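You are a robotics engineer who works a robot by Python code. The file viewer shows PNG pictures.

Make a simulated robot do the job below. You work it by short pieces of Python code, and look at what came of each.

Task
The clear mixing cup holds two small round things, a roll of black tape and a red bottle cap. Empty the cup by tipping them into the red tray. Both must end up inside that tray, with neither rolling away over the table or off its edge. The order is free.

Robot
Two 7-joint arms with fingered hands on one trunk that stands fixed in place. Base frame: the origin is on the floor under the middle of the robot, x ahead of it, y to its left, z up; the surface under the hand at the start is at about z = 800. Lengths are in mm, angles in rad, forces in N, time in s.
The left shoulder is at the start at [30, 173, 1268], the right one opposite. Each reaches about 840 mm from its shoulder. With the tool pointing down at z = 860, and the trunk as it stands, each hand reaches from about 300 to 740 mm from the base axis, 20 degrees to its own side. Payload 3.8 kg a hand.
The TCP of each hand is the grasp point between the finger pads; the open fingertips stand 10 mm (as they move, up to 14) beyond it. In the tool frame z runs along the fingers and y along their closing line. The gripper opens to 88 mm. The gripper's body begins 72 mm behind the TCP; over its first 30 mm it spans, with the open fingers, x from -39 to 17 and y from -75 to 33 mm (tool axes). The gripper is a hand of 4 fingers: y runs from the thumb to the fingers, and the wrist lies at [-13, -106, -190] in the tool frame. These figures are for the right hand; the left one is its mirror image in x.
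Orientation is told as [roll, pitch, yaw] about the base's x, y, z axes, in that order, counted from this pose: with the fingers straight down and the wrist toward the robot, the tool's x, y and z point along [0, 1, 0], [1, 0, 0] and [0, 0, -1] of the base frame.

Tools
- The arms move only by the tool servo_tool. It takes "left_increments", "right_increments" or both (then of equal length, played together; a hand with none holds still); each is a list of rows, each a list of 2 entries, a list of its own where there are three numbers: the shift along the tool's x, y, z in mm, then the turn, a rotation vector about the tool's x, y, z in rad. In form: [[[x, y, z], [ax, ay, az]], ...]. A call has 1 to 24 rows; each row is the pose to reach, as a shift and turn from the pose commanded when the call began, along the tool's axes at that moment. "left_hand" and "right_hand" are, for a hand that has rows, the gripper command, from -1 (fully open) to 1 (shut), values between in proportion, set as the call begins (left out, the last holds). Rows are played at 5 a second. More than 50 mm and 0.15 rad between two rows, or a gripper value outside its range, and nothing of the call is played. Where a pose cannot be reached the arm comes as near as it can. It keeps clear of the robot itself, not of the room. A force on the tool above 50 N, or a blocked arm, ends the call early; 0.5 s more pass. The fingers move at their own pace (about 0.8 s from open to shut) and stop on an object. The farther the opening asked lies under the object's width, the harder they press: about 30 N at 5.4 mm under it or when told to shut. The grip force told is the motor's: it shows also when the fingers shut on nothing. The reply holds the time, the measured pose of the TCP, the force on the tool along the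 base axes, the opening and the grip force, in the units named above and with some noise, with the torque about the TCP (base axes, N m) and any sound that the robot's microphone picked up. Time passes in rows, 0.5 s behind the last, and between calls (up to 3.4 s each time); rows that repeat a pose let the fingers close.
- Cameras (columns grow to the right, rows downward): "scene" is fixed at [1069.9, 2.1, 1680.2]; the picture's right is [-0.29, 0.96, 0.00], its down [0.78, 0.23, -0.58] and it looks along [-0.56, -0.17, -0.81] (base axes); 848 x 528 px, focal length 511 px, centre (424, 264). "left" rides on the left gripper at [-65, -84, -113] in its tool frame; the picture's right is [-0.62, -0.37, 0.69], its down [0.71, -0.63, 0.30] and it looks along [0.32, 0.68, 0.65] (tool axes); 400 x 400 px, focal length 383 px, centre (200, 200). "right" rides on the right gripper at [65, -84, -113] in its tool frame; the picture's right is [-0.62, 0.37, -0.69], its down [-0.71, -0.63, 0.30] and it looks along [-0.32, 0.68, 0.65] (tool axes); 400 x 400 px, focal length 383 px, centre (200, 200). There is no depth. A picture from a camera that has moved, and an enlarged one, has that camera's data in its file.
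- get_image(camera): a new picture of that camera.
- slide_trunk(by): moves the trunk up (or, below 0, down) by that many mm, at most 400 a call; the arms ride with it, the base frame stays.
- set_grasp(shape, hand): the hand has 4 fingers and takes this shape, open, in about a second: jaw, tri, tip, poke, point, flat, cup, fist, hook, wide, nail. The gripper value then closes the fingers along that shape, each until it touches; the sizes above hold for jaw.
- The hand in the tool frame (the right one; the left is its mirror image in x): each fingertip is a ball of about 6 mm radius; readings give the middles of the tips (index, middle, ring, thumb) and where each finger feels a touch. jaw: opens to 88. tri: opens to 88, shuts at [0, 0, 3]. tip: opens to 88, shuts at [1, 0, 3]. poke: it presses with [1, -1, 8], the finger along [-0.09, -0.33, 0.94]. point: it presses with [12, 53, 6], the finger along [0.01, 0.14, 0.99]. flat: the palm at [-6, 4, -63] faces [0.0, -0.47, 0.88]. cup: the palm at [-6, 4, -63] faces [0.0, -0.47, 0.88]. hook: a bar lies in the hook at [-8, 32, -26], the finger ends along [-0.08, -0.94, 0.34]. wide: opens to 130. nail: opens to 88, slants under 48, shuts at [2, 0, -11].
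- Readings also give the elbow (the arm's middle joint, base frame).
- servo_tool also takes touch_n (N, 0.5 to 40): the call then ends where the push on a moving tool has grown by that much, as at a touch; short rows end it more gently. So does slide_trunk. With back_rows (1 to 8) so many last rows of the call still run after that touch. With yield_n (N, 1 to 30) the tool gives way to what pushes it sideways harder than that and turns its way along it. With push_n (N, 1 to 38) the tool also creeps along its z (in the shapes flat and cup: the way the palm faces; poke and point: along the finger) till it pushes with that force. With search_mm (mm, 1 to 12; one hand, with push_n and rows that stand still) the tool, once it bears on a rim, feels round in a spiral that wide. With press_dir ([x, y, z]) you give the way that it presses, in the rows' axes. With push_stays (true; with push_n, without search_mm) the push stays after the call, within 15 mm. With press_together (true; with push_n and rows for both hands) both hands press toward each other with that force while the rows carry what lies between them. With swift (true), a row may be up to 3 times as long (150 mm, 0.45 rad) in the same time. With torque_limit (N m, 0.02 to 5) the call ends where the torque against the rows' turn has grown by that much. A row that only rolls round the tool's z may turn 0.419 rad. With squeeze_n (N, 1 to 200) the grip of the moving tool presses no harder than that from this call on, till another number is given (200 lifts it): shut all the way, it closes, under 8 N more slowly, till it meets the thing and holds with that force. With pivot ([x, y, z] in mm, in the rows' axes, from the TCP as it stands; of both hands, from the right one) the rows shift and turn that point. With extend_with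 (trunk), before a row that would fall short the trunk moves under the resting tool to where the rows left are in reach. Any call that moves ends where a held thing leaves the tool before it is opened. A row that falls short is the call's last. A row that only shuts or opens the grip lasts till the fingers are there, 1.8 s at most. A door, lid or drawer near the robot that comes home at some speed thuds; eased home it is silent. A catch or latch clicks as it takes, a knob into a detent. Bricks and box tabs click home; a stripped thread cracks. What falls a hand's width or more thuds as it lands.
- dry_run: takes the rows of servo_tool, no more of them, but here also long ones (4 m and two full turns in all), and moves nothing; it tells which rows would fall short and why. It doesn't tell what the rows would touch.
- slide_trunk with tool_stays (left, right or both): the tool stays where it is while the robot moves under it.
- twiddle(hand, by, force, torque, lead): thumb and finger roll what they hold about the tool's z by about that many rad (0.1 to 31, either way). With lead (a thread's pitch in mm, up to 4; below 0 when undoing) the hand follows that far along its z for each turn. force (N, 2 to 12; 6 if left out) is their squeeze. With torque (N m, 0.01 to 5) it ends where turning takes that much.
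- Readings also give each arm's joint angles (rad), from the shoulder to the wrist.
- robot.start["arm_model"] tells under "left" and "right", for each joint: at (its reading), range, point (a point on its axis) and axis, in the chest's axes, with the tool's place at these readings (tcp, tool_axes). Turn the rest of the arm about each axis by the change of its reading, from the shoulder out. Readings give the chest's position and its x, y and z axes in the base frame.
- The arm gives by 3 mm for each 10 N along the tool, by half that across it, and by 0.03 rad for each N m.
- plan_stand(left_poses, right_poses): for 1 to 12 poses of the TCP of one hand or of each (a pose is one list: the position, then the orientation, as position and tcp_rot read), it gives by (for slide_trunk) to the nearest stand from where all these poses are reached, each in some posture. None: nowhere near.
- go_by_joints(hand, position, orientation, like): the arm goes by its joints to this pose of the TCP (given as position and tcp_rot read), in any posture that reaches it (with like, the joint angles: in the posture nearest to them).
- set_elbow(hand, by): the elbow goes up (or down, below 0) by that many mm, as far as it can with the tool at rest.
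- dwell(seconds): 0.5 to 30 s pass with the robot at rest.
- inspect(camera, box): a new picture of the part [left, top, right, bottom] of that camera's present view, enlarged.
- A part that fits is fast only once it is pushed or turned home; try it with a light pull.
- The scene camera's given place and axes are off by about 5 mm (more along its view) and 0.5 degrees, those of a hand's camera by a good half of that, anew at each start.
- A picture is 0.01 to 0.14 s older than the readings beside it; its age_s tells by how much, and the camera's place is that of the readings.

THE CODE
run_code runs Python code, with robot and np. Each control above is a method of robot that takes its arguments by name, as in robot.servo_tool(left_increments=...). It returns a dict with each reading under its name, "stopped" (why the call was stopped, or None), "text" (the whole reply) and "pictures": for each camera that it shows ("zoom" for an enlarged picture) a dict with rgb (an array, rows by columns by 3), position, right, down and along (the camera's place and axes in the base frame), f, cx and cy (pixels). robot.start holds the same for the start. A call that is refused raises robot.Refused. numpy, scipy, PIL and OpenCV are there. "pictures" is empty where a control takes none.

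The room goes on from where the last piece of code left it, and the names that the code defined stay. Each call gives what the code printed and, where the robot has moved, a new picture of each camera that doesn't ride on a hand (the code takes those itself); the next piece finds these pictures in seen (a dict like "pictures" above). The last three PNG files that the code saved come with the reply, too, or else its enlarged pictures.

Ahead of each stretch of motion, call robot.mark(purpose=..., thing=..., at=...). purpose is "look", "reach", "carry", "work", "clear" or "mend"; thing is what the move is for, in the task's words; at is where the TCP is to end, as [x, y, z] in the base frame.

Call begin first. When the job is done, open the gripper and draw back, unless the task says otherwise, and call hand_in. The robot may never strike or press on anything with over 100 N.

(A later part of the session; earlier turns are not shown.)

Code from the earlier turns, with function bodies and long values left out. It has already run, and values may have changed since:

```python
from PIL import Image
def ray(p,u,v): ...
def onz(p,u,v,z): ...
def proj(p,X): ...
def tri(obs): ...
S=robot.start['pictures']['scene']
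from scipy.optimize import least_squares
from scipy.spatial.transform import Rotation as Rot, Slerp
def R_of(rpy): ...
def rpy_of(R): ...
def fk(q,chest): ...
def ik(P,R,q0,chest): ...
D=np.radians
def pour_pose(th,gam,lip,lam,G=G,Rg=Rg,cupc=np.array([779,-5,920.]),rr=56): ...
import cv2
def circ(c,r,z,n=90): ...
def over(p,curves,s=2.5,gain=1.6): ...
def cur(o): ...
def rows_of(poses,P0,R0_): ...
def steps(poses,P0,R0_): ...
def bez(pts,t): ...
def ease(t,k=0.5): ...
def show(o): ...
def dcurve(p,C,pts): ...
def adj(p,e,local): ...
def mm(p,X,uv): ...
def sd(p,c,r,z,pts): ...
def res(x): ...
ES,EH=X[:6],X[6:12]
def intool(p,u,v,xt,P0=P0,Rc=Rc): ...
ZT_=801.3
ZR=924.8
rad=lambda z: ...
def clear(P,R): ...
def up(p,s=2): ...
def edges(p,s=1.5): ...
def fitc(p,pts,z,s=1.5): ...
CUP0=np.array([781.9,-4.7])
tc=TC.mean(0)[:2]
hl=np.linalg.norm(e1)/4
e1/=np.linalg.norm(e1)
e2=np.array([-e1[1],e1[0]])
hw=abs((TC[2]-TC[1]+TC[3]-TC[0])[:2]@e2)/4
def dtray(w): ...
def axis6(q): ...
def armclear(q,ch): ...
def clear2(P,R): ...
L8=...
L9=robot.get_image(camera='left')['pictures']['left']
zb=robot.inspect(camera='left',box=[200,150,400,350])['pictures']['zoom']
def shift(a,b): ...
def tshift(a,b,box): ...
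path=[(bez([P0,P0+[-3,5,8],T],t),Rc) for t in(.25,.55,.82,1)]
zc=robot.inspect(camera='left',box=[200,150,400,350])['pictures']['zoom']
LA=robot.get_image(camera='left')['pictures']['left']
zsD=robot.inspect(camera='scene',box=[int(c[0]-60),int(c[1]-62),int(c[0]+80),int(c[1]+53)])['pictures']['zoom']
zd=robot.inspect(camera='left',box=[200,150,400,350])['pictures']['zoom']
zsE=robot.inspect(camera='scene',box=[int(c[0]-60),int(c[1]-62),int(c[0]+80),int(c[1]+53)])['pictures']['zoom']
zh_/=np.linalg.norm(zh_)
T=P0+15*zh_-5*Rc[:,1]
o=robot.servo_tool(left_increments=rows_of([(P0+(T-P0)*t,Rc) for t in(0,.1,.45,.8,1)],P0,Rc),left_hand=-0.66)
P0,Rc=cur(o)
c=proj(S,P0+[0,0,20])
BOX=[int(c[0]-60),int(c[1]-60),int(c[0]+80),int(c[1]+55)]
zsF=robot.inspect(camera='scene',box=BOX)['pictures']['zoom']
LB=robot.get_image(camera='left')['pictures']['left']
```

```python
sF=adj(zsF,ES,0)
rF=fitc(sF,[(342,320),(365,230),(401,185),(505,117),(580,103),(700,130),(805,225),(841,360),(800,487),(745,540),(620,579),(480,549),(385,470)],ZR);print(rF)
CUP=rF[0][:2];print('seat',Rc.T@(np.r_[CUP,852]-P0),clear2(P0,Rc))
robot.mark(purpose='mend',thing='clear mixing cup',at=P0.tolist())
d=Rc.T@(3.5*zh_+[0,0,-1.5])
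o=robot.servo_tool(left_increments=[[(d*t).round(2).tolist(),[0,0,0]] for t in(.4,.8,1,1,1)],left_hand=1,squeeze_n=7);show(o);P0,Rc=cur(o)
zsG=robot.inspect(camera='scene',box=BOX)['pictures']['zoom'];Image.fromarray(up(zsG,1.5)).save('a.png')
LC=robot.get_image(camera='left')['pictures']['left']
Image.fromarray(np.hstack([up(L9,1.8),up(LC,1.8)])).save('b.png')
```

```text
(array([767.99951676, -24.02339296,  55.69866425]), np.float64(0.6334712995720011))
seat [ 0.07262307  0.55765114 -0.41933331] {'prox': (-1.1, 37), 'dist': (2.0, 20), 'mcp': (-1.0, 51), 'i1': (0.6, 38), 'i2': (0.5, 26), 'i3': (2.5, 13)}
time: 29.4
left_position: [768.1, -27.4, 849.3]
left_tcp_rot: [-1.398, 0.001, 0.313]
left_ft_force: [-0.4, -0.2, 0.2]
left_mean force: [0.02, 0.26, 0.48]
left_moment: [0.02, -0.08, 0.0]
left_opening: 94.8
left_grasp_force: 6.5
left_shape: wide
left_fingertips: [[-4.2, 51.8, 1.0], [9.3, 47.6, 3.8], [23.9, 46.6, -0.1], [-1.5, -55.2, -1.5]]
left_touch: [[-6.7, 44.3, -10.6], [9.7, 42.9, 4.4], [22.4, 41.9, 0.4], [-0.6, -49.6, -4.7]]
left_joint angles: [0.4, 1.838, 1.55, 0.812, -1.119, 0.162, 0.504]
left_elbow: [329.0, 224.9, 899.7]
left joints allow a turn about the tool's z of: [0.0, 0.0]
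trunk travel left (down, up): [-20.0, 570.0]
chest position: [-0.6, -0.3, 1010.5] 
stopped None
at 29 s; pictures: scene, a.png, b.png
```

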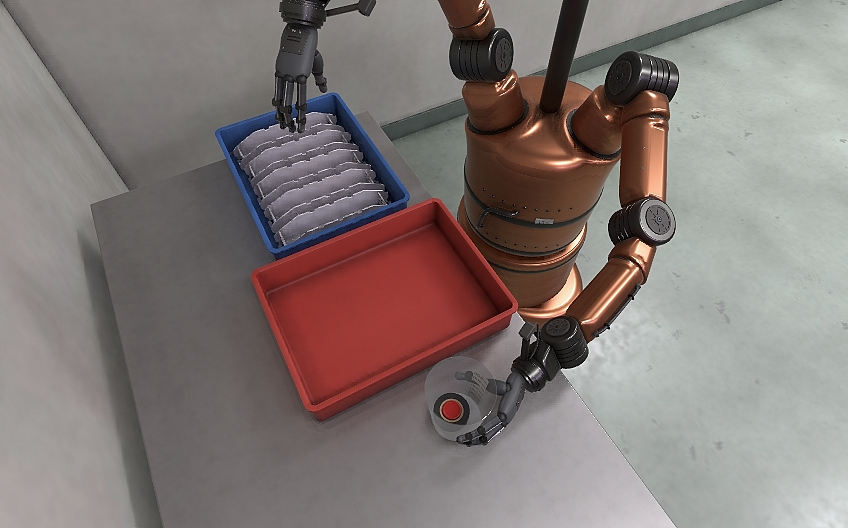

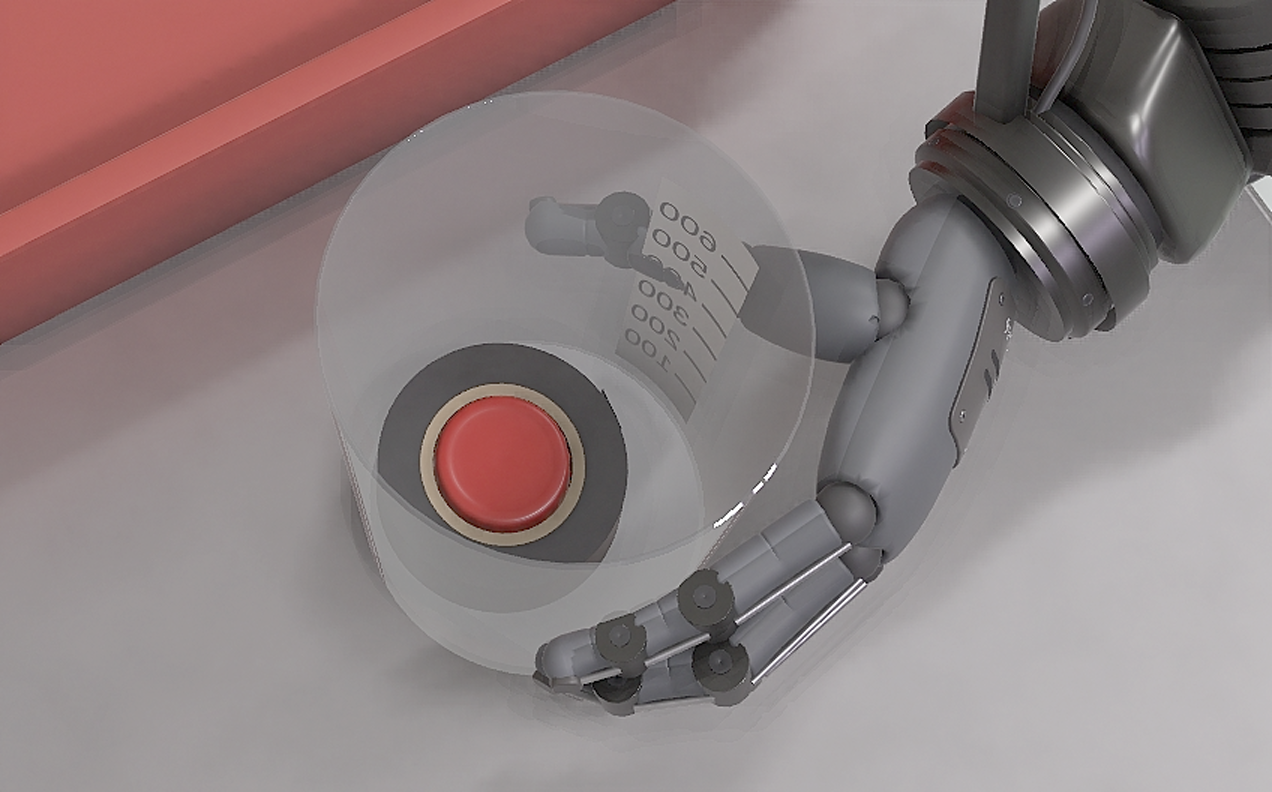

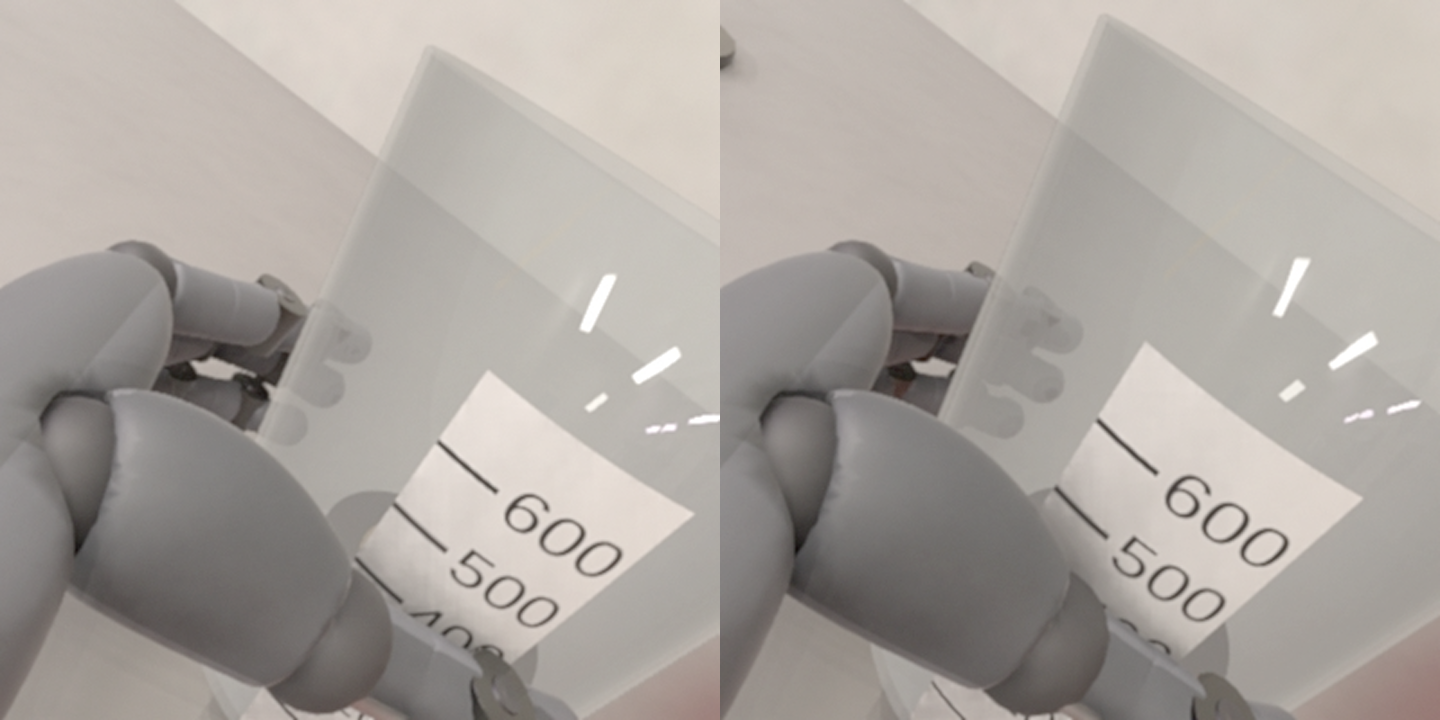

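```python
sG=adj(zsG,ES,0)
rG=fitc(sG,[(315,310),(340,212),(409,137),(475,103),(550,91),(670,117),(775,210),(815,345),(777,468),(718,526),(590,563),(455,537),(360,455)],ZR);print(rG)
CUP=rG[0][:2];print('seat',Rc.T@(np.r_[CUP,850]-P0))
GP,GR=P0.copy(),Rc.copy();ch=np.array(o['chest position']);qn=np.array(o['left_joint angles'])
def dwall(W):
    W=np.atleast_2d(W);a=abs((W[:,:2]-tc)@e1)-hl;b=abs((W[:,:2]-tc)@e2)-hw;m=np.maximum(a,b)
    h=np.where(m>0,np.hypot(np.maximum(a,0),np.maximum(b,0)),np.maximum(-m-14,0))
    return np.minimum(np.hypot(h,np.maximum(W[:,2]-873,0)),W[:,2]-np.where(m<0,806,801.3))
cupW=np.vstack([circ(CUP,rad(z_),z_,36) for z_ in np.linspace(ZT_,ZR,7)]);cupT=(cupW-GP)@GR
def allclear(P,R,q,ch):
    _,_,pts=fk(q,ch);a=axis6(q);b=np.cross(a,[0,0,1]);b/=np.linalg.norm(b);c_=np.cross(a,b)
    drum=np.array([pts[5]+s*46*a+34*(np.cos(t)*b+np.sin(t)*c_) for s in(-1,-.5,0,.5,1) for t in np.linspace(0,6.28,24)])
    return dict(cup=round(dwall(cupT@R.T+P).min()),cam=round(dwall(P+R@[-70,-90,-119])[0]-25),drum=round(dwall(drum).min()),
      fore=round(dwall(np.array([pts[5]+(pts[3]-pts[5])*t for t in np.linspace(.1,1,20)])).min()-42),
      fl=round(dwall(np.array([pts[5]+(R@[0,.602,.798])*t for t in(40,70,100)])).min()-42),thumb=round(dwall(P+R@[0,-55,-2])[0]-8))
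def cup_pose(th,gam,lip,lam): return pour_pose(D(th),D(gam),lip,D(lam),G=GP,Rg=GR,cupc=np.r_[CUP,ZR])[:2]
for lam in(-127,-118,-110):
  for gam in(0,12):
    q=qn;print('lam',lam,'gam',gam)
    for th,lip in[(40,[665,-150,965]),(75,[630,-205,895]),(100,[622,-215,862]),(118,[622,-215,852]),(135,[622,-215,852])]:
        P,R=cup_pose(th,gam*min(1,th/75),lip,lam);q,e=ik(P,R,q,ch);pts=fk(q,ch)[2]
        print('  ',th,np.round(q,2),round(e,1),'elb',np.round(pts[3]),'wr',np.round(pts[5]),allclear(P,R,q,ch))
```

```text
(array([766.57762976, -30.68246839,  55.8011621 ]), np.float64(0.8424994413834099))
seat [-1.14351436 -2.45982212  2.4947665 ]
lam -127 gam 0
   40 [ 0.24  1.24  0.76  1.31 -0.33 -0.42 -0.03] 0.0 elb [ 339.  248. 1070.] wr [551.  58. 975.] {'cup': 25, 'cam': 112, 'drum': 53, 'fore': 80, 'fl': 59, 'thumb': 37}
   75 [ 0.    1.18  0.51  1.45 -0.23 -0.75 -0.49] 0.0 elb [ 339.  190. 1105.] wr [502. -15. 960.] {'cup': 2, 'cam': 74, 'drum': 32, 'fore': 63, 'fl': 47, 'thumb': 32}
   100 [-0.16  1.16  0.37  1.5  -0.19 -0.91 -0.82] 0.0 elb [ 332.  149. 1123.] wr [473. -53. 952.] {'cup': 23, 'cam': 55, 'drum': 26, 'fore': 57, 'fl': 44, 'thumb': 49}
   118 [-0.28  1.16  0.27  1.52 -0.16 -0.98 -1.06] 0.0 elb [ 324.  119. 1135.] wr [455. -76. 950.] {'cup': 46, 'cam': 52, 'drum': 26, 'fore': 55, 'fl': 45, 'thumb': 64}
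   135 [-0.39  1.16  0.18  1.54 -0.12 -1.04 -1.29] 0.0 elb [ 312.   89. 1145.] wr [ 438. -100.  949.] {'cup': 46, 'cam': 44, 'drum': 27, 'fore': 54, 'fl': 46, 'thumb': 86}
lam -127 gam 12
   40 [ 0.25  1.22  0.78  1.42 -0.12 -0.6  -0.23] 0.0 elb [ 337.  253. 1074.] wr [529.  44. 975.] {'cup': 24, 'cam': 117, 'drum': 49, 'fore': 83, 'fl': 54, 'thumb': 37}
   75 [-0.02  1.18  0.57  1.56  0.04 -1.02 -0.72] 0.0 elb [ 338.  181. 1108.] wr [465. -46. 959.] {'cup': 2, 'cam': 79, 'drum': 30, 'fore': 65, 'fl': 46, 'thumb': 42}
   100 [-0.2   1.19  0.43  1.55  0.08 -1.12 -1.03] 0.0 elb [ 331.  133. 1122.] wr [443. -87. 952.] {'cup': 24, 'cam': 66, 'drum': 23, 'fore': 56, 'fl': 44, 'thumb': 59}
   118 [-0.32  1.2   0.34  1.53  0.11 -1.15 -1.27] 0.0 elb [ 322.  100. 1130.] wr [ 430. -114.  950.] {'cup': 46, 'cam': 55, 'drum': 22, 'fore': 53, 'fl': 47, 'thumb': 73}
   135 [-0.44  1.21  0.25  1.49  0.15 -1.16 -1.51] 0.0 elb [ 310.   68. 1135.] wr [ 418. -140.  949.] {'cup': 46, 'cam': 44, 'drum': 22, 'fore': 52, 'fl': 51, 'thumb': 94}
lam -118 gam 0
   40 [ 0.14  1.1   0.57  1.39 -0.13 -0.43 -0.  ] 0.0 elb [ 329.  236. 1116.] wr [538.  58. 997.] {'cup': 23, 'cam': 127, 'drum': 75, 'fore': 105, 'fl': 68, 'thumb': 40}
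   75 [-0.21  1.05  0.27  1.51  0.14 -0.73 -0.52] 0.0 elb [ 317.  152. 1159.] wr [484. -33. 992.] {'cup': 2, 'cam': 92, 'drum': 65, 'fore': 97, 'fl': 73, 'thumb': 42}
   100 [-0.43  1.08  0.11  1.52  0.28 -0.87 -0.88] 0.0 elb [ 301.   95. 1169.] wr [453. -86. 985.] {'cup': 23, 'cam': 74, 'drum': 58, 'fore': 89, 'fl': 71, 'thumb': 60}
   118 [-0.57  1.12  0.02  1.5   0.37 -0.94 -1.14] 0.0 elb [ 286.   56. 1170.] wr [ 434. -121.  980.] {'cup': 46, 'cam': 63, 'drum': 54, 'fore': 84, 'fl': 72, 'thumb': 77}
   135 [-0.69  1.17 -0.07  1.46  0.44 -0.99 -1.38] 0.0 elb [ 269.   20. 1166.] wr [ 417. -154.  972.] {'cup': 46, 'cam': 46, 'drum': 48, 'fore': 77, 'fl': 72, 'thumb': 98}
lam -118 gam 12
   40 [ 0.17  1.1   0.65  1.49  0.09 -0.6  -0.24] 0.0 elb [ 328.  243. 1116.] wr [516.  42. 997.] {'cup': 21, 'cam': 129, 'drum': 72, 'fore': 107, 'fl': 65, 'thumb': 40}
   75 [-0.18  1.08  0.44  1.58  0.4  -1.   -0.77] 0.0 elb [ 321.  152. 1150.] wr [451. -67. 992.] {'cup': 2, 'cam': 99, 'drum': 62, 'fore': 96, 'fl': 72, 'thumb': 55}
   100 [-0.38  1.14  0.32  1.51  0.51 -1.11 -1.15] 0.0 elb [ 310.   94. 1152.] wr [ 430. -124.  985.] {'cup': 26, 'cam': 67, 'drum': 55, 'fore': 87, 'fl': 73, 'thumb': 73}
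   118 [-0.51  1.19  0.24  1.43  0.57 -1.15 -1.42] 0.0 elb [ 298.   54. 1148.] wr [ 419. -162.  980.] {'cup': 46, 'cam': 42, 'drum': 53, 'fore': 81, 'fl': 78, 'thumb': 88}
   135 [-0.62  1.26  0.17  1.33  0.62 -1.17 -1.7 ] 0.0 elb [ 284.   19. 1138.] wr [ 409. -198.  972.] {'cup': 46, 'cam': 25, 'drum': 51, 'fore': 76, 'fl': 70, 'thumb': 106}
lam -110 gam 0
   40 [ 0.45  1.83  1.78  1.45 -2.65  0.82  1.29] 0.0 elb [326. 247. 903.] wr [ 527.   55. 1015.] {'cup': 20, 'cam': 140, 'drum': 94, 'fore': 60, 'fl': 76, 'thumb': 44}
   75 [ 0.27  1.59  1.38  1.52 -2.84  1.06  1.36] 0.0 elb [349. 218. 982.] wr [ 474.  -52. 1020.] {'cup': 2, 'cam': 111, 'drum': 91, 'fore': 103, 'fl': 92, 'thumb': 53}
   100 [ 0.05  1.47  1.13  1.47 -2.84  1.2   1.25] 0.0 elb [ 353.  165. 1033.] wr [ 445. -119. 1013.] {'cup': 25, 'cam': 84, 'drum': 91, 'fore': 100, 'fl': 97, 'thumb': 73}
   118 [-0.1   1.45  1.01  1.39 -2.84  1.28  1.08] 0.0 elb [ 347.  120. 1051.] wr [ 428. -164. 1005.] {'cup': 46, 'cam': 52, 'drum': 90, 'fore': 95, 'fl': 100, 'thumb': 90}
   135 [-0.25  1.47  0.9   1.28 -2.84  1.33  0.9 ] 0.0 elb [ 335.   76. 1058.] wr [ 413. -206.  993.] {'cup': 46, 'cam': 27, 'drum': 67, 'fore': 87, 'fl': 85, 'thumb': 110}
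lam -110 gam 12
   40 [ 0.45  1.88  1.8   1.54 -2.83  0.96  1.42] 0.0 elb [322. 240. 889.] wr [ 505.   38. 1015.] {'cup': 14, 'cam': 141, 'drum': 93, 'fore': 46, 'fl': 74, 'thumb': 45}
   75 [ 0.17  1.51  1.25  1.56 -2.84  1.32  1.6 ] 0.0 elb [ 353.  197. 1013.] wr [ 445.  -88. 1020.] {'cup': 4, 'cam': 119, 'drum': 93, 'fore': 105, 'fl': 92, 'thumb': 68}
   100 [-0.06  1.49  1.11  1.41 -2.81  1.45  1.32] 0.0 elb [ 349.  130. 1037.] wr [ 429. -158. 1013.] {'cup': 30, 'cam': 69, 'drum': 94, 'fore': 101, 'fl': 101, 'thumb': 88}
   118 [-0.22  1.51  1.01  1.24 -2.8   1.48  1.09] 0.0 elb [ 337.   79. 1046.] wr [ 422. -206. 1005.] {'cup': 46, 'cam': 39, 'drum': 82, 'fore': 97, 'fl': 97, 'thumb': 97}
   135 [-0.38  1.56  0.92  1.04 -2.79  1.47  0.85] 0.0 elb [ 318.   29. 1044.] wr [ 416. -249.  993.] {'cup': 46, 'cam': 15, 'drum': 67, 'fore': 83, 'fl': 77, 'thumb': 110}
at 29 s; pictures: none, as the robot has not moved
```

```python
LAM=-122
l0=np.r_[CUP+56*np.array([np.cos(D(LAM)),np.sin(D(LAM))]),ZR];print(l0)
K1=[(0,l0+[0,0,11]),(2,(734,-82,960)),(6,(727,-92,988)),(12,(715,-108,1009)),(19,(698,-130,1018)),(26.5,(679,-153,1015)),(34,(660,-176,1004)),(42,(643,-196,989)),(50,(629,-212,972)),(58,(618,-223,955)),(66,(611,-229,938)),(73,(608,-232,924)),(78,(607,-232,914))]
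K2=[(82,(607,-232,906)),(88,(606,-233,893)),(94,(606,-233,880)),(100,(606,-232,868)),(106,(607,-230,859)),(112,(609,-227,853)),(118,(611,-224,850)),(123,(612,-222,849)),(127,(613,-220,849)),(130,(614,-219,850))]
p1=[cup_pose(t,0,l_,LAM) for t,l_ in K1];p2=[cup_pose(t,0,l_,LAM) for t,l_ in K2]
q=qn
for (t,_),(P,R),s_ in zip(K1+K2,p1+p2,steps(p1+p2,P0,Rc)):
    q,e=ik(P,R,q,ch);print(t,np.round(P),float(s_[0]),float(s_[1]),np.round(q,2),round(e,1),allclear(P,R,q,ch))
print(robot.dry_run(left_increments=rows_of(p1+p2,P0,Rc))['text'])
```

```text
[736.90215096 -78.17316177 924.8       ]
0 [768. -27. 860.] 11.0 0.0 [ 0.4   1.8   1.51  0.82 -1.12  0.15  0.56] 0.0 {'cup': 11, 'cam': 79, 'drum': 22, 'fore': 40, 'fl': 24, 'thumb': 46}
2 [767. -29. 887.] 26.4 0.035 [ 0.39  1.66  1.3   0.9  -1.06  0.06  0.71] 0.0 {'cup': 36, 'cam': 97, 'drum': 51, 'fore': 62, 'fl': 51, 'thumb': 45}
6 [762. -35. 919.] 33.3 0.07 [ 0.34  1.47  1.03  0.98 -0.89 -0.06  0.78] 0.0 {'cup': 48, 'cam': 120, 'drum': 73, 'fore': 76, 'fl': 70, 'thumb': 54}
12 [754. -45. 948.] 31.3 0.105 [ 0.26  1.31  0.8   1.07 -0.71 -0.16  0.77] 0.0 {'cup': 47, 'cam': 140, 'drum': 90, 'fore': 92, 'fl': 81, 'thumb': 66}
19 [741. -61. 966.] 27.9 0.122 [ 0.16  1.18  0.61  1.17 -0.53 -0.26  0.69] 0.0 {'cup': 44, 'cam': 152, 'drum': 100, 'fore': 105, 'fl': 87, 'thumb': 73}
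26.5 [725. -79. 974.] 25.1 0.131 [ 0.05  1.09  0.45  1.26 -0.39 -0.36  0.58] 0.0 {'cup': 40, 'cam': 157, 'drum': 100, 'fore': 113, 'fl': 87, 'thumb': 75}
34 [708. -98. 975.] 25.3 0.131 [-0.06  1.04  0.33  1.35 -0.27 -0.45  0.46] 0.0 {'cup': 35, 'cam': 159, 'drum': 95, 'fore': 117, 'fl': 86, 'thumb': 73}
42 [ 693. -115.  973.] 23.2 0.14 [-0.16  1.01  0.22  1.41 -0.17 -0.53  0.33] 0.0 {'cup': 33, 'cam': 153, 'drum': 95, 'fore': 119, 'fl': 87, 'thumb': 74}
50 [ 680. -130.  969.] 20.3 0.14 [-0.26  0.99  0.14  1.46 -0.09 -0.6   0.2 ] 0.0 {'cup': 32, 'cam': 143, 'drum': 93, 'fore': 118, 'fl': 89, 'thumb': 76}
58 [ 668. -142.  966.] 16.5 0.14 [-0.34  0.99  0.06  1.5  -0.02 -0.66  0.08] 0.0 {'cup': 33, 'cam': 131, 'drum': 91, 'fore': 116, 'fl': 93, 'thumb': 79}
66 [ 660. -150.  962.] 12.1 0.14 [-0.42  0.99 -0.    1.53  0.03 -0.71 -0.03] 0.0 {'cup': 34, 'cam': 119, 'drum': 88, 'fore': 113, 'fl': 90, 'thumb': 80}
73 [ 655. -156.  959.] 8.3 0.122 [-0.47  1.   -0.05  1.54  0.07 -0.75 -0.13] 0.0 {'cup': 35, 'cam': 108, 'drum': 85, 'fore': 110, 'fl': 87, 'thumb': 80}
78 [ 652. -159.  957.] 4.6 0.087 [-0.51  1.01 -0.09  1.55  0.09 -0.77 -0.2 ] 0.0 {'cup': 35, 'cam': 100, 'drum': 83, 'fore': 107, 'fl': 85, 'thumb': 79}
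82 [ 651. -161.  955.] 3.8 0.07 [-0.54  1.02 -0.12  1.55  0.1  -0.79 -0.25] 0.0 {'cup': 35, 'cam': 94, 'drum': 80, 'fore': 104, 'fl': 82, 'thumb': 78}
88 [ 647. -167.  950.] 8.3 0.105 [-0.59  1.04 -0.16  1.55  0.13 -0.82 -0.33] 0.0 {'cup': 36, 'cam': 85, 'drum': 75, 'fore': 98, 'fl': 77, 'thumb': 79}
94 [ 643. -172.  945.] 8.2 0.105 [-0.63  1.07 -0.2   1.55  0.16 -0.85 -0.41] 0.0 {'cup': 37, 'cam': 76, 'drum': 68, 'fore': 90, 'fl': 71, 'thumb': 78}
100 [ 640. -177.  940.] 8.0 0.105 [-0.67  1.1  -0.23  1.56  0.18 -0.88 -0.49] 0.0 {'cup': 39, 'cam': 68, 'drum': 61, 'fore': 83, 'fl': 65, 'thumb': 79}
106 [ 636. -182.  937.] 6.2 0.105 [-0.71  1.12 -0.27  1.55  0.21 -0.91 -0.57] 0.0 {'cup': 43, 'cam': 63, 'drum': 57, 'fore': 77, 'fl': 60, 'thumb': 80}
112 [ 634. -186.  937.] 4.9 0.105 [-0.75  1.14 -0.3   1.55  0.23 -0.92 -0.65] 0.0 {'cup': 47, 'cam': 60, 'drum': 53, 'fore': 73, 'fl': 58, 'thumb': 81}
118 [ 631. -191.  938.] 5.6 0.105 [-0.79  1.16 -0.34  1.55  0.25 -0.94 -0.72] 0.0 {'cup': 44, 'cam': 58, 'drum': 52, 'fore': 71, 'fl': 57, 'thumb': 83}
123 [ 628. -196.  940.] 6.0 0.087 [-0.82  1.17 -0.37  1.54  0.27 -0.95 -0.79] 0.0 {'cup': 43, 'cam': 56, 'drum': 52, 'fore': 70, 'fl': 57, 'thumb': 87}
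127 [ 626. -199.  942.] 4.6 0.07 [-0.85  1.18 -0.39  1.54  0.29 -0.95 -0.84] 0.0 {'cup': 43, 'cam': 55, 'drum': 51, 'fore': 69, 'fl': 57, 'thumb': 90}
130 [ 624. -202.  944.] 4.1 0.052 [-0.87  1.19 -0.4   1.54  0.3  -0.95 -0.88] 0.0 {'cup': 44, 'cam': 54, 'drum': 52, 'fore': 69, 'fl': 58, 'thumb': 93}
every row is in reach
left fingertips at the last pose, as now bent (base frame): [[639.0, -245.0, 970.0], [644.0, -233.0, 976.0], [643.0, -222.0, 987.0], [607.0, -161.0, 911.0]]
at 29 s; pictures: scene
```

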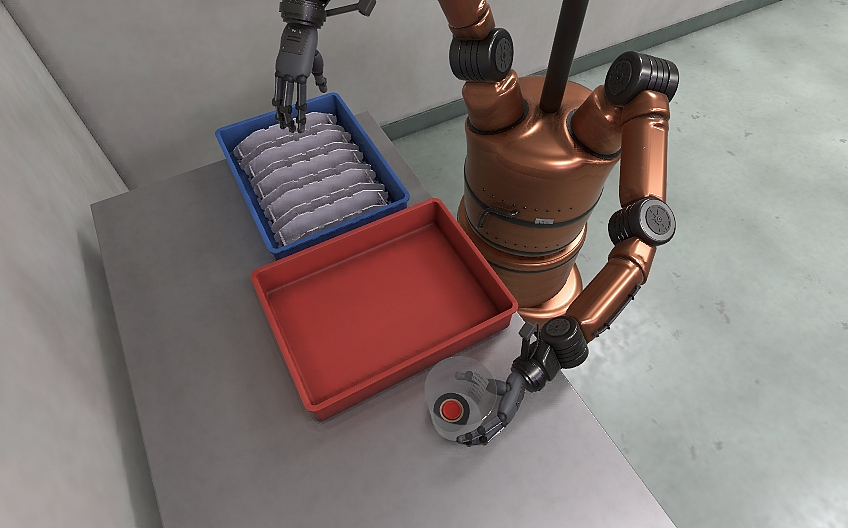

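```python
robot.mark(purpose='carry',thing='clear mixing cup',at=p1[-1][0].tolist())
o=robot.servo_tool(left_increments=rows_of(p1,P0,Rc));show(o);P0,Rc=cur(o);print(p1[-1][0])
def look(name='a.png'):
    p=robot.inspect(camera='scene',box=[270,200,560,400])['pictures']['zoom'];sp=adj(p,ES,0)
    im=up(p,1.5)
    for z_,r_ in((ZR,56),(ZT_,43.7)):
        for u,v in proj(sp,(circ(CUP,r_,z_,48)-GP)@GR@Rc.T+P0)*1.5: cv2.circle(im,(int(u),int(v)),1,(0,255,0),-1)
    Image.fromarray(im).save(name);return p
zsH=look()
LD=robot.get_image(camera='left')['pictures']['left']
Image.fromarray(np.hstack([up(LC,1.8),up(LD,1.8)])).save('b.png')
```

```text
time: 32.4
left_position: [652.1, -158.5, 954.3]
left_tcp_rot: [-0.144, -0.846, -0.316]
left_ft_force: [0.2, -0.5, -1.4]
left_moment: [0.0, 0.01, 0.0]
left_opening: 94.0
left_grasp_force: 7.3
left_shape: wide
left_fingertips: [[-3.8, 48.7, 1.4], [9.5, 45.9, 4.4], [23.8, 43.4, 1.6], [-0.3, -54.8, -1.7]]
left_touch: [[-5.4, 42.0, -9.3], [7.7, 41.4, 3.7], [22.8, 39.0, 1.1], [-0.7, -49.7, -5.6]]
left_joint angles: [-0.599, 1.033, -0.22, 1.553, 0.08, -0.78, -0.079]
left_elbow: [278.8, 70.6, 1195.1]
left joints allow a turn about the tool's z of: [2.094, -2.269]
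trunk travel left (down, up): [-20.0, 570.0]
chest position: [0.2, -1.4, 1014.0] 
stopped None
[ 652.31980813 -158.62697948  956.59089798]
at 32 s; pictures: scene, a.png, b.png
```

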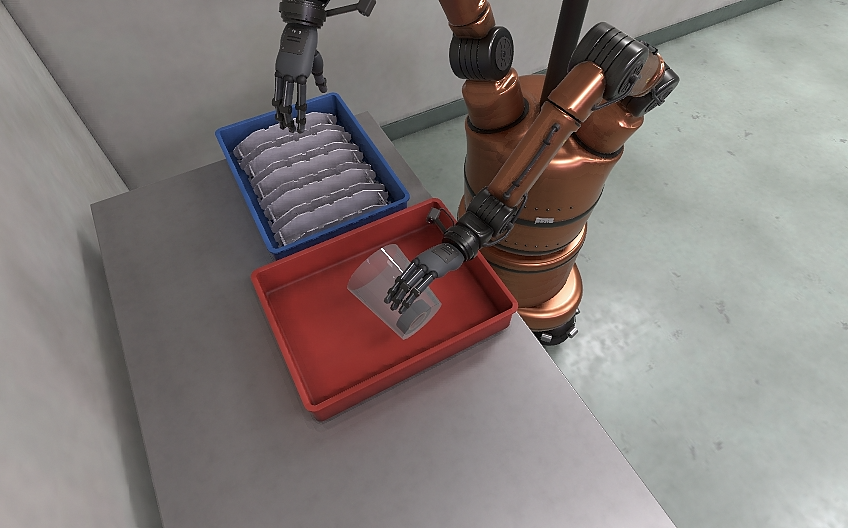

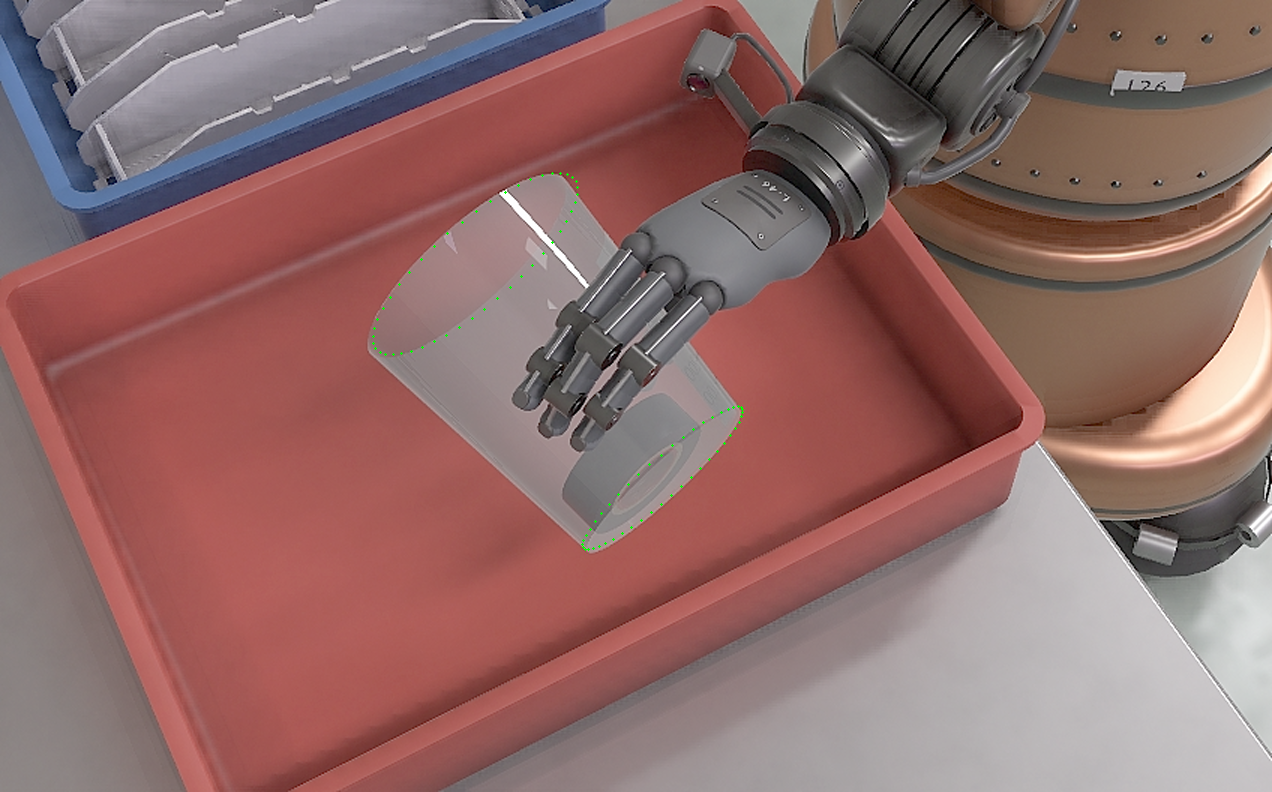

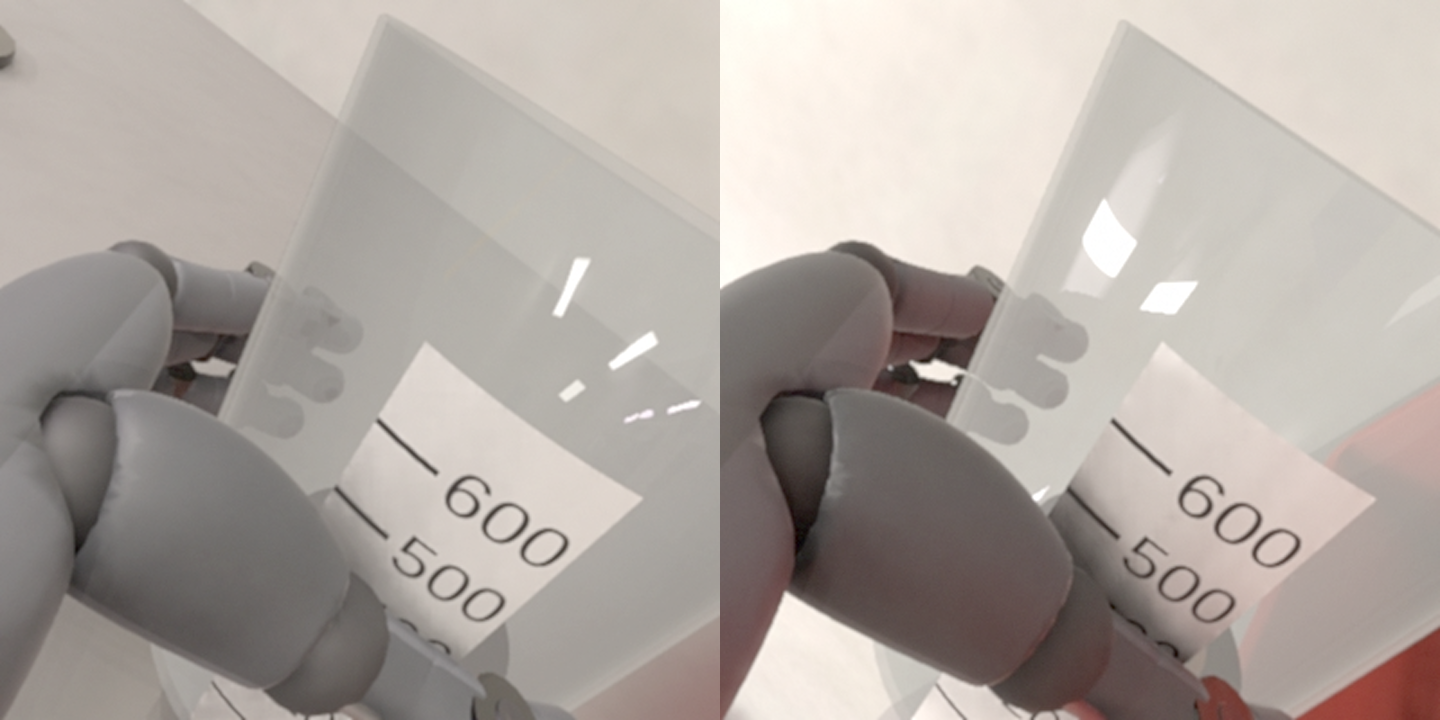

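```python
robot.mark(purpose='work',thing='clear mixing cup',at=p2[-1][0].tolist())
o=robot.servo_tool(left_increments=rows_of(p2,P0,Rc));show(o);P0,Rc=cur(o);print(p2[-1][0])
zsI=look()
LE=robot.get_image(camera='left')['pictures']['left'];RE=robot.get_image(camera='right')['pictures']['right']
Image.fromarray(np.hstack([up(LE,1.8),up(RE,1.8)])).save('b.png')
```

```text
time: 35.6
left_position: [626.3, -202.0, 945.0]
left_tcp_rot: [1.09, -0.624, -1.21]
left_ft_force: [1.2, 0.4, -0.7]
left_moment: [0.02, -0.05, 0.04]
left_opening: 93.1
left_grasp_force: 7.0
left_shape: wide
left_fingertips: [[-5.1, 50.5, 2.0], [8.6, 45.1, 3.1], [23.4, 43.0, 1.5], [-0.3, -54.8, -1.7]]
left_touch: [[-6.2, 41.5, -8.6], [7.4, 40.6, 3.5], [23.4, 38.9, 0.7], [-1.0, -49.6, -5.0]]
left_joint angles: [-0.974, 1.243, -0.56, 1.539, 0.325, -0.915, -0.747]
left_elbow: [221.1, -33.8, 1171.9]
left joints allow a turn about the tool's z of: [2.269, -1.92]
trunk travel left (down, up): [-20.0, 570.0]
chest position: [0.1, -0.3, 1012.6] 
stopped None
[ 623.97031381 -202.19799583  944.17937799]
at 36 s; pictures: scene, a.png, b.png
```

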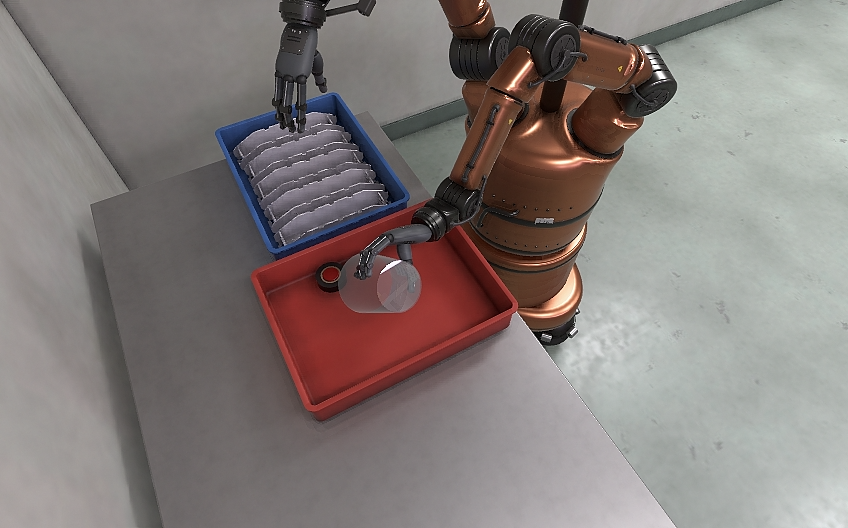

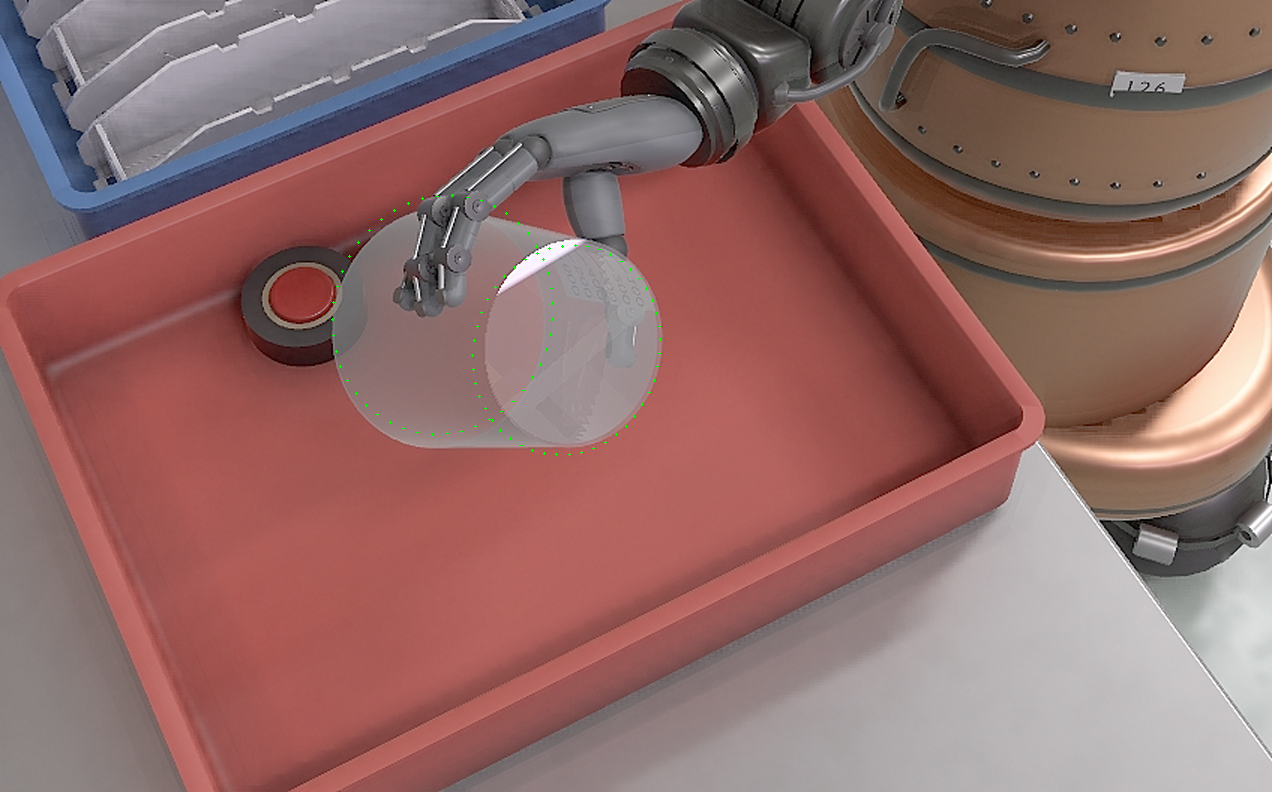

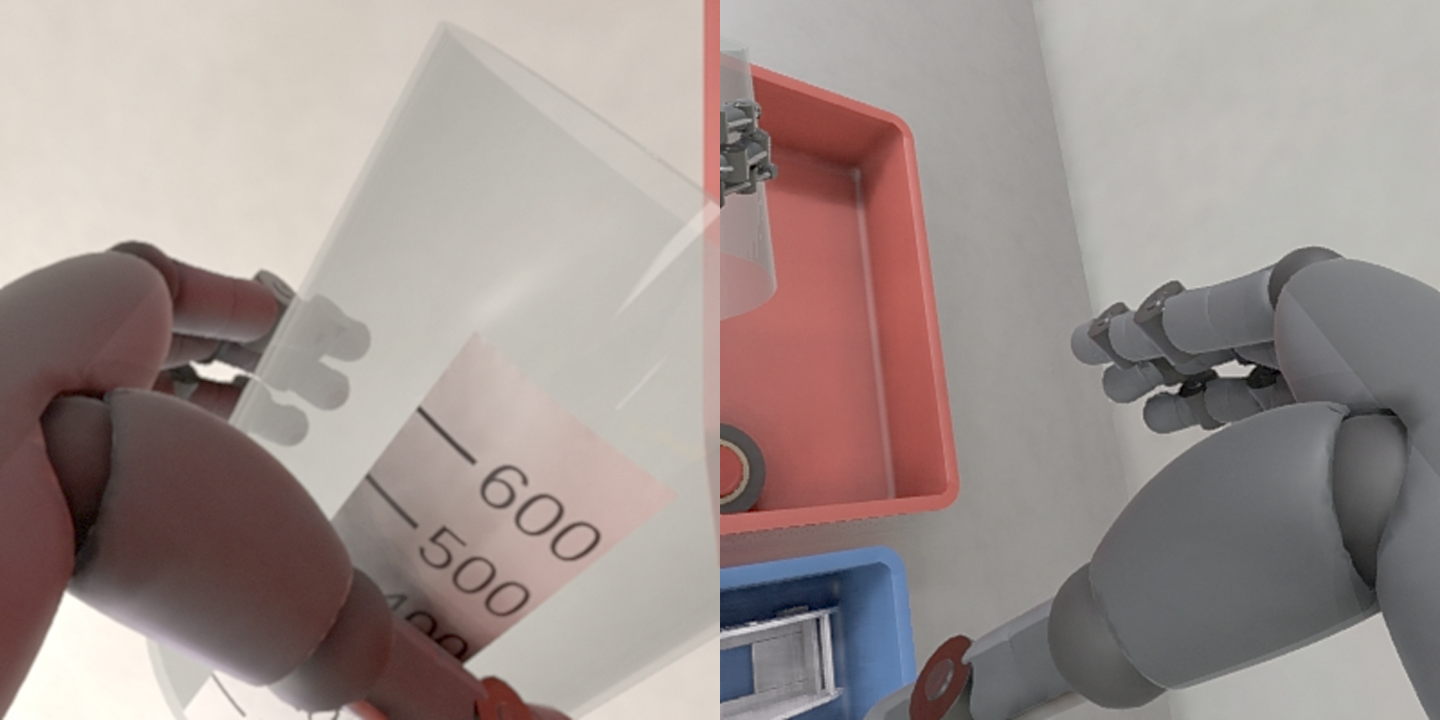

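```python
sI=adj(zsI,ES,0);hE=adj(LE,EH,0);hC=adj(LC,EH,0)
# label corners on the cone, from the picture taken as the cup stood in the grip
def oncone(p,u,v):
    d=ray(p,u,v);ts=np.linspace(40,200,1601);W=p['position']+ts[:,None]*d;g=np.hypot(*(W[:,:2]-CUP).T)-rad(W[:,2]);return W[np.argmax(g<0)]
labC=[(426,342),(642,498),(377,420),(437,472),(334,488)];labE=[(476,334),(676,495),(418,408),(474,462),(368,475)]
LW=np.array([oncone(hC,u/1.8,v/1.8) for u,v in labC]);print(np.round(LW))
print('label heading now',np.degrees(np.arctan2(*(LW[0,:2]-CUP)[::-1])),'at start',np.degrees(np.arctan2(13.5+4.7,731.7-781.9)))
baseI=np.array([(486,340),(498,290),(540,249),(585,239),(635,265),(659,340),(635,415),(575,445),(510,415)])/1.5
rimI=np.array([(332,335),(345,270),(385,222),(345,390),(385,433),(435,448)])/1.5
c0=GR.T@(np.r_[CUP,850]-GP)
def place(x,W):
    T=(W-GP)@GR;T=Rot.from_rotvec(x[3:]).apply(T-c0)+c0+x[:3];return T@Rc.T+P0
def res(x):
    r_=[np.ravel([mm(hE,w,np.array(k)/1.8) for w,k in zip(place(x,LW),labE)])*2]
    r_+=[dcurve(sI,place(x,circ(CUP,42.8,ZT_,1500)),baseI),dcurve(sI,place(x,circ(CUP,55.7,ZR,1500)),rimI)]
    return np.concatenate(r_)
f=least_squares(res,[0,0,2,0,.1,0],x_scale=[1,1,1,.02,.02,.02],diff_step=None);print(np.round(f.x[:3],1),np.degrees(f.x[3:]).round(1),np.round(f.fun,1));XS=f.x
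cupT=(place(XS,cupW)-P0)@Rc
axT=Rot.from_rotvec(XS[3:]).apply(GR.T@[0,0,1]);print('cup axis if hand as at grasp',GR@axT,np.degrees(np.arccos((GR@axT)[2])))
```

```text
[[729.   8. 901.]
 [714. -19. 900.]
 [730.   7. 887.]
 [724.  -1. 888.]
 [731.   6. 874.]]
label heading now 134.19305222234718 at start 160.07189740953535
[ 0.7 -0.7 -0.1] [ 0.2  4.9 -1. ] [-0.4 -0.5  0.6 -0.9 -0.3  0.4  0.5 -0.  -0.7  1.   0.7  0.1  0.6  0.   0.1  1.5  0.2  0.1  0.5  0.7  0.2  1.4  0.2  0.2  0.3]
cup axis if hand as at grasp [ 0.04348895 -0.0755697   0.99619171] 5.00196123051198
at 36 s; pictures: none, as the robot has not moved
```

```python
Rf=R_of([D(-81),0,D(28)])
baseT=cupT[:35].mean(0);Pf=np.r_[CUP0+[1,2],ZT_+1.0]-Rf@baseT;print(Pf,'lowest',(cupT@Rf.T+Pf)[:,2].min())
from scipy.interpolate import PchipInterpolator
N=23;ks=[0,4,8,12,15,17,19,21,23]
kp=[P0,[634,-190,960],[660,-152,972],[708,-92,972],[752,-36,956],[772,-10,925],Pf+[-0.5,-1,35],Pf+[0,0,9],Pf]
pp=PchipInterpolator(ks,np.array(kp,float));sl=Slerp([0,1],Rot.from_matrix([Rc,Rf]))
w=np.array([.5,.85]+[1]*13+[.9,.7,.45,.2]+[0]*4);fr=np.cumsum(w)/w.sum()
p3=[(pp(i+1),sl(min(1,fr[i])).as_matrix()) for i in range(N)]
q=np.array(o['left_joint angles']);ch=np.array(o['chest position']);ok=True
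for (P,R),s_ in zip(p3,steps(p3,P0,Rc)):
    q,e=ik(P,R,q,ch);print(np.round(P),float(s_[0]),float(s_[1]),round(e,1),allclear(P,R,q,ch))
print(np.round(q,2),armclear(q,ch))
print(robot.dry_run(left_increments=rows_of(p3,P0,Rc))['text'])
```

```text
[786.85762019  -1.6502143  850.8411819 ] lowest 799.1729063185275
[ 627. -201.  949.] 4.2 0.069 0.0 {'cup': 49, 'cam': 55, 'drum': 62, 'fore': 74, 'fl': 64, 'thumb': 93}
[ 629. -198.  953.] 5.0 0.117 0.0 {'cup': 56, 'cam': 56, 'drum': 68, 'fore': 81, 'fl': 69, 'thumb': 94}
[ 631. -194.  957.] 5.8 0.138 0.0 {'cup': 65, 'cam': 61, 'drum': 72, 'fore': 87, 'fl': 74, 'thumb': 95}
[ 634. -190.  960.] 6.3 0.138 0.0 {'cup': 65, 'cam': 69, 'drum': 76, 'fore': 93, 'fl': 79, 'thumb': 96}
[ 638. -184.  964.] 8.4 0.138 0.0 {'cup': 60, 'cam': 82, 'drum': 80, 'fore': 98, 'fl': 83, 'thumb': 96}
[ 644. -175.  968.] 11.7 0.138 0.0 {'cup': 55, 'cam': 99, 'drum': 85, 'fore': 104, 'fl': 87, 'thumb': 93}
[ 652. -164.  971.] 13.6 0.138 0.0 {'cup': 49, 'cam': 109, 'drum': 88, 'fore': 108, 'fl': 90, 'thumb': 89}
[ 660. -152.  972.] 14.3 0.138 0.0 {'cup': 43, 'cam': 118, 'drum': 89, 'fore': 110, 'fl': 90, 'thumb': 84}
[ 670. -139.  972.] 16.1 0.138 0.0 {'cup': 37, 'cam': 126, 'drum': 89, 'fore': 110, 'fl': 89, 'thumb': 77}
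[ 682. -125.  972.] 18.8 0.138 0.0 {'cup': 33, 'cam': 133, 'drum': 88, 'fore': 110, 'fl': 88, 'thumb': 70}
[ 695. -109.  972.] 20.6 0.138 0.0 {'cup': 31, 'cam': 141, 'drum': 87, 'fore': 109, 'fl': 82, 'thumb': 65}
[708. -92. 972.] 21.3 0.138 0.0 {'cup': 33, 'cam': 148, 'drum': 86, 'fore': 108, 'fl': 79, 'thumb': 64}
[723. -73. 970.] 23.8 0.138 0.0 {'cup': 39, 'cam': 145, 'drum': 85, 'fore': 105, 'fl': 76, 'thumb': 65}
[738. -54. 964.] 26.0 0.138 0.0 {'cup': 48, 'cam': 141, 'drum': 84, 'fore': 97, 'fl': 74, 'thumb': 66}
[752. -36. 956.] 23.6 0.138 0.0 {'cup': 58, 'cam': 138, 'drum': 81, 'fore': 91, 'fl': 72, 'thumb': 70}
[763. -21. 943.] 23.0 0.124 0.0 {'cup': 67, 'cam': 133, 'drum': 72, 'fore': 84, 'fl': 70, 'thumb': 73}
[772. -10. 925.] 22.7 0.096 0.0 {'cup': 69, 'cam': 124, 'drum': 58, 'fore': 75, 'fl': 66, 'thumb': 73}
[781.  -5. 905.] 22.5 0.062 0.0 {'cup': 51, 'cam': 114, 'drum': 44, 'fore': 66, 'fl': 64, 'thumb': 73}
[786.  -3. 886.] 20.0 0.028 0.0 {'cup': 33, 'cam': 102, 'drum': 39, 'fore': 59, 'fl': 47, 'thumb': 73}
[787.  -2. 871.] 15.3 0.0 0.0 {'cup': 18, 'cam': 91, 'drum': 39, 'fore': 54, 'fl': 32, 'thumb': 62}
[787.  -2. 860.] 10.8 0.0 0.0 {'cup': 7, 'cam': 84, 'drum': 34, 'fore': 46, 'fl': 21, 'thumb': 51}
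[787.  -2. 854.] 6.1 0.0 0.0 {'cup': 1, 'cam': 80, 'drum': 28, 'fore': 40, 'fl': 15, 'thumb': 45}
[787.  -2. 851.] 2.9 0.0 0.0 {'cup': -2, 'cam': 78, 'drum': 25, 'fore': 37, 'fl': 12, 'thumb': 42}
[ 0.21  1.5   0.57  0.84 -0.91 -0.35  1.3 ] {'drum_tray': 40, 'drum_z': 827, 'fore': 50, 'flange': 60}
every row is in reach
left fingertips at the last pose, as now bent (base frame): [[830.0, 18.0, 855.0], [826.0, 16.0, 841.0], [822.0, 20.0, 828.0], [735.0, -27.0, 851.0]]
at 36 s; pictures: scene
```

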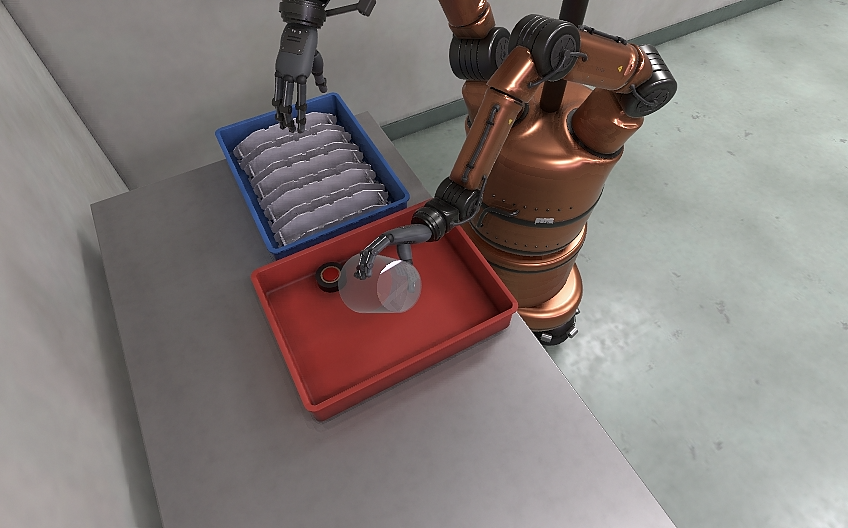

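```python
robot.mark(purpose='carry',thing='clear mixing cup',at=Pf.tolist())
o=robot.servo_tool(left_increments=rows_of(p3,P0,Rc));show(o);P0,Rc=cur(o);print(Pf)
zsJ=robot.inspect(camera='scene',box=[415,345,555,465])['pictures']['zoom'];sJ=adj(zsJ,ES,0);im=up(zsJ,1.5)
for z_,r_ in((ZR,56),(ZT_,43.2)):
    for u,v in proj(sJ,circ(CUP0,r_,z_,48))*1.5: cv2.circle(im,(int(u),int(v)),1,(0,255,0),-1)
Image.fromarray(im).save('a.png')
LF=robot.get_image(camera='left')['pictures']['left']
Image.fromarray(np.hstack([up(LE,1.8),up(LF,1.8)])).save('b.png')
```

```text
time: 40.6
left_position: [784.9, -2.0, 851.2]
left_tcp_rot: [-1.414, 0.001, 0.487]
left_ft_force: [0.1, 0.7, -0.4]
left_moment: [-0.01, -0.01, 0.0]
left_opening: 93.8
left_grasp_force: 7.1
left_shape: wide
left_fingertips: [[-3.6, 48.4, 1.2], [8.6, 45.1, 3.1], [23.4, 43.0, 1.5], [-0.9, -54.8, -1.8]]
left_touch: [[-6.5, 42.0, -8.6], [8.9, 41.8, 3.4], [22.4, 39.0, 2.1], [-0.4, -49.8, -3.8]]
left_joint angles: [0.222, 1.491, 0.576, 0.864, -0.88, -0.363, 1.272]
left_elbow: [350.7, 222.7, 990.3]
left joints allow a turn about the tool's z of: [0.524, -1.047]
trunk travel left (down, up): [-20.0, 570.0]
chest position: [0.1, -0.2, 1012.6] 
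stopped None
[786.85762019  -1.6502143  850.8411819 ]
at 41 s; pictures: scene, a.png, b.png
```

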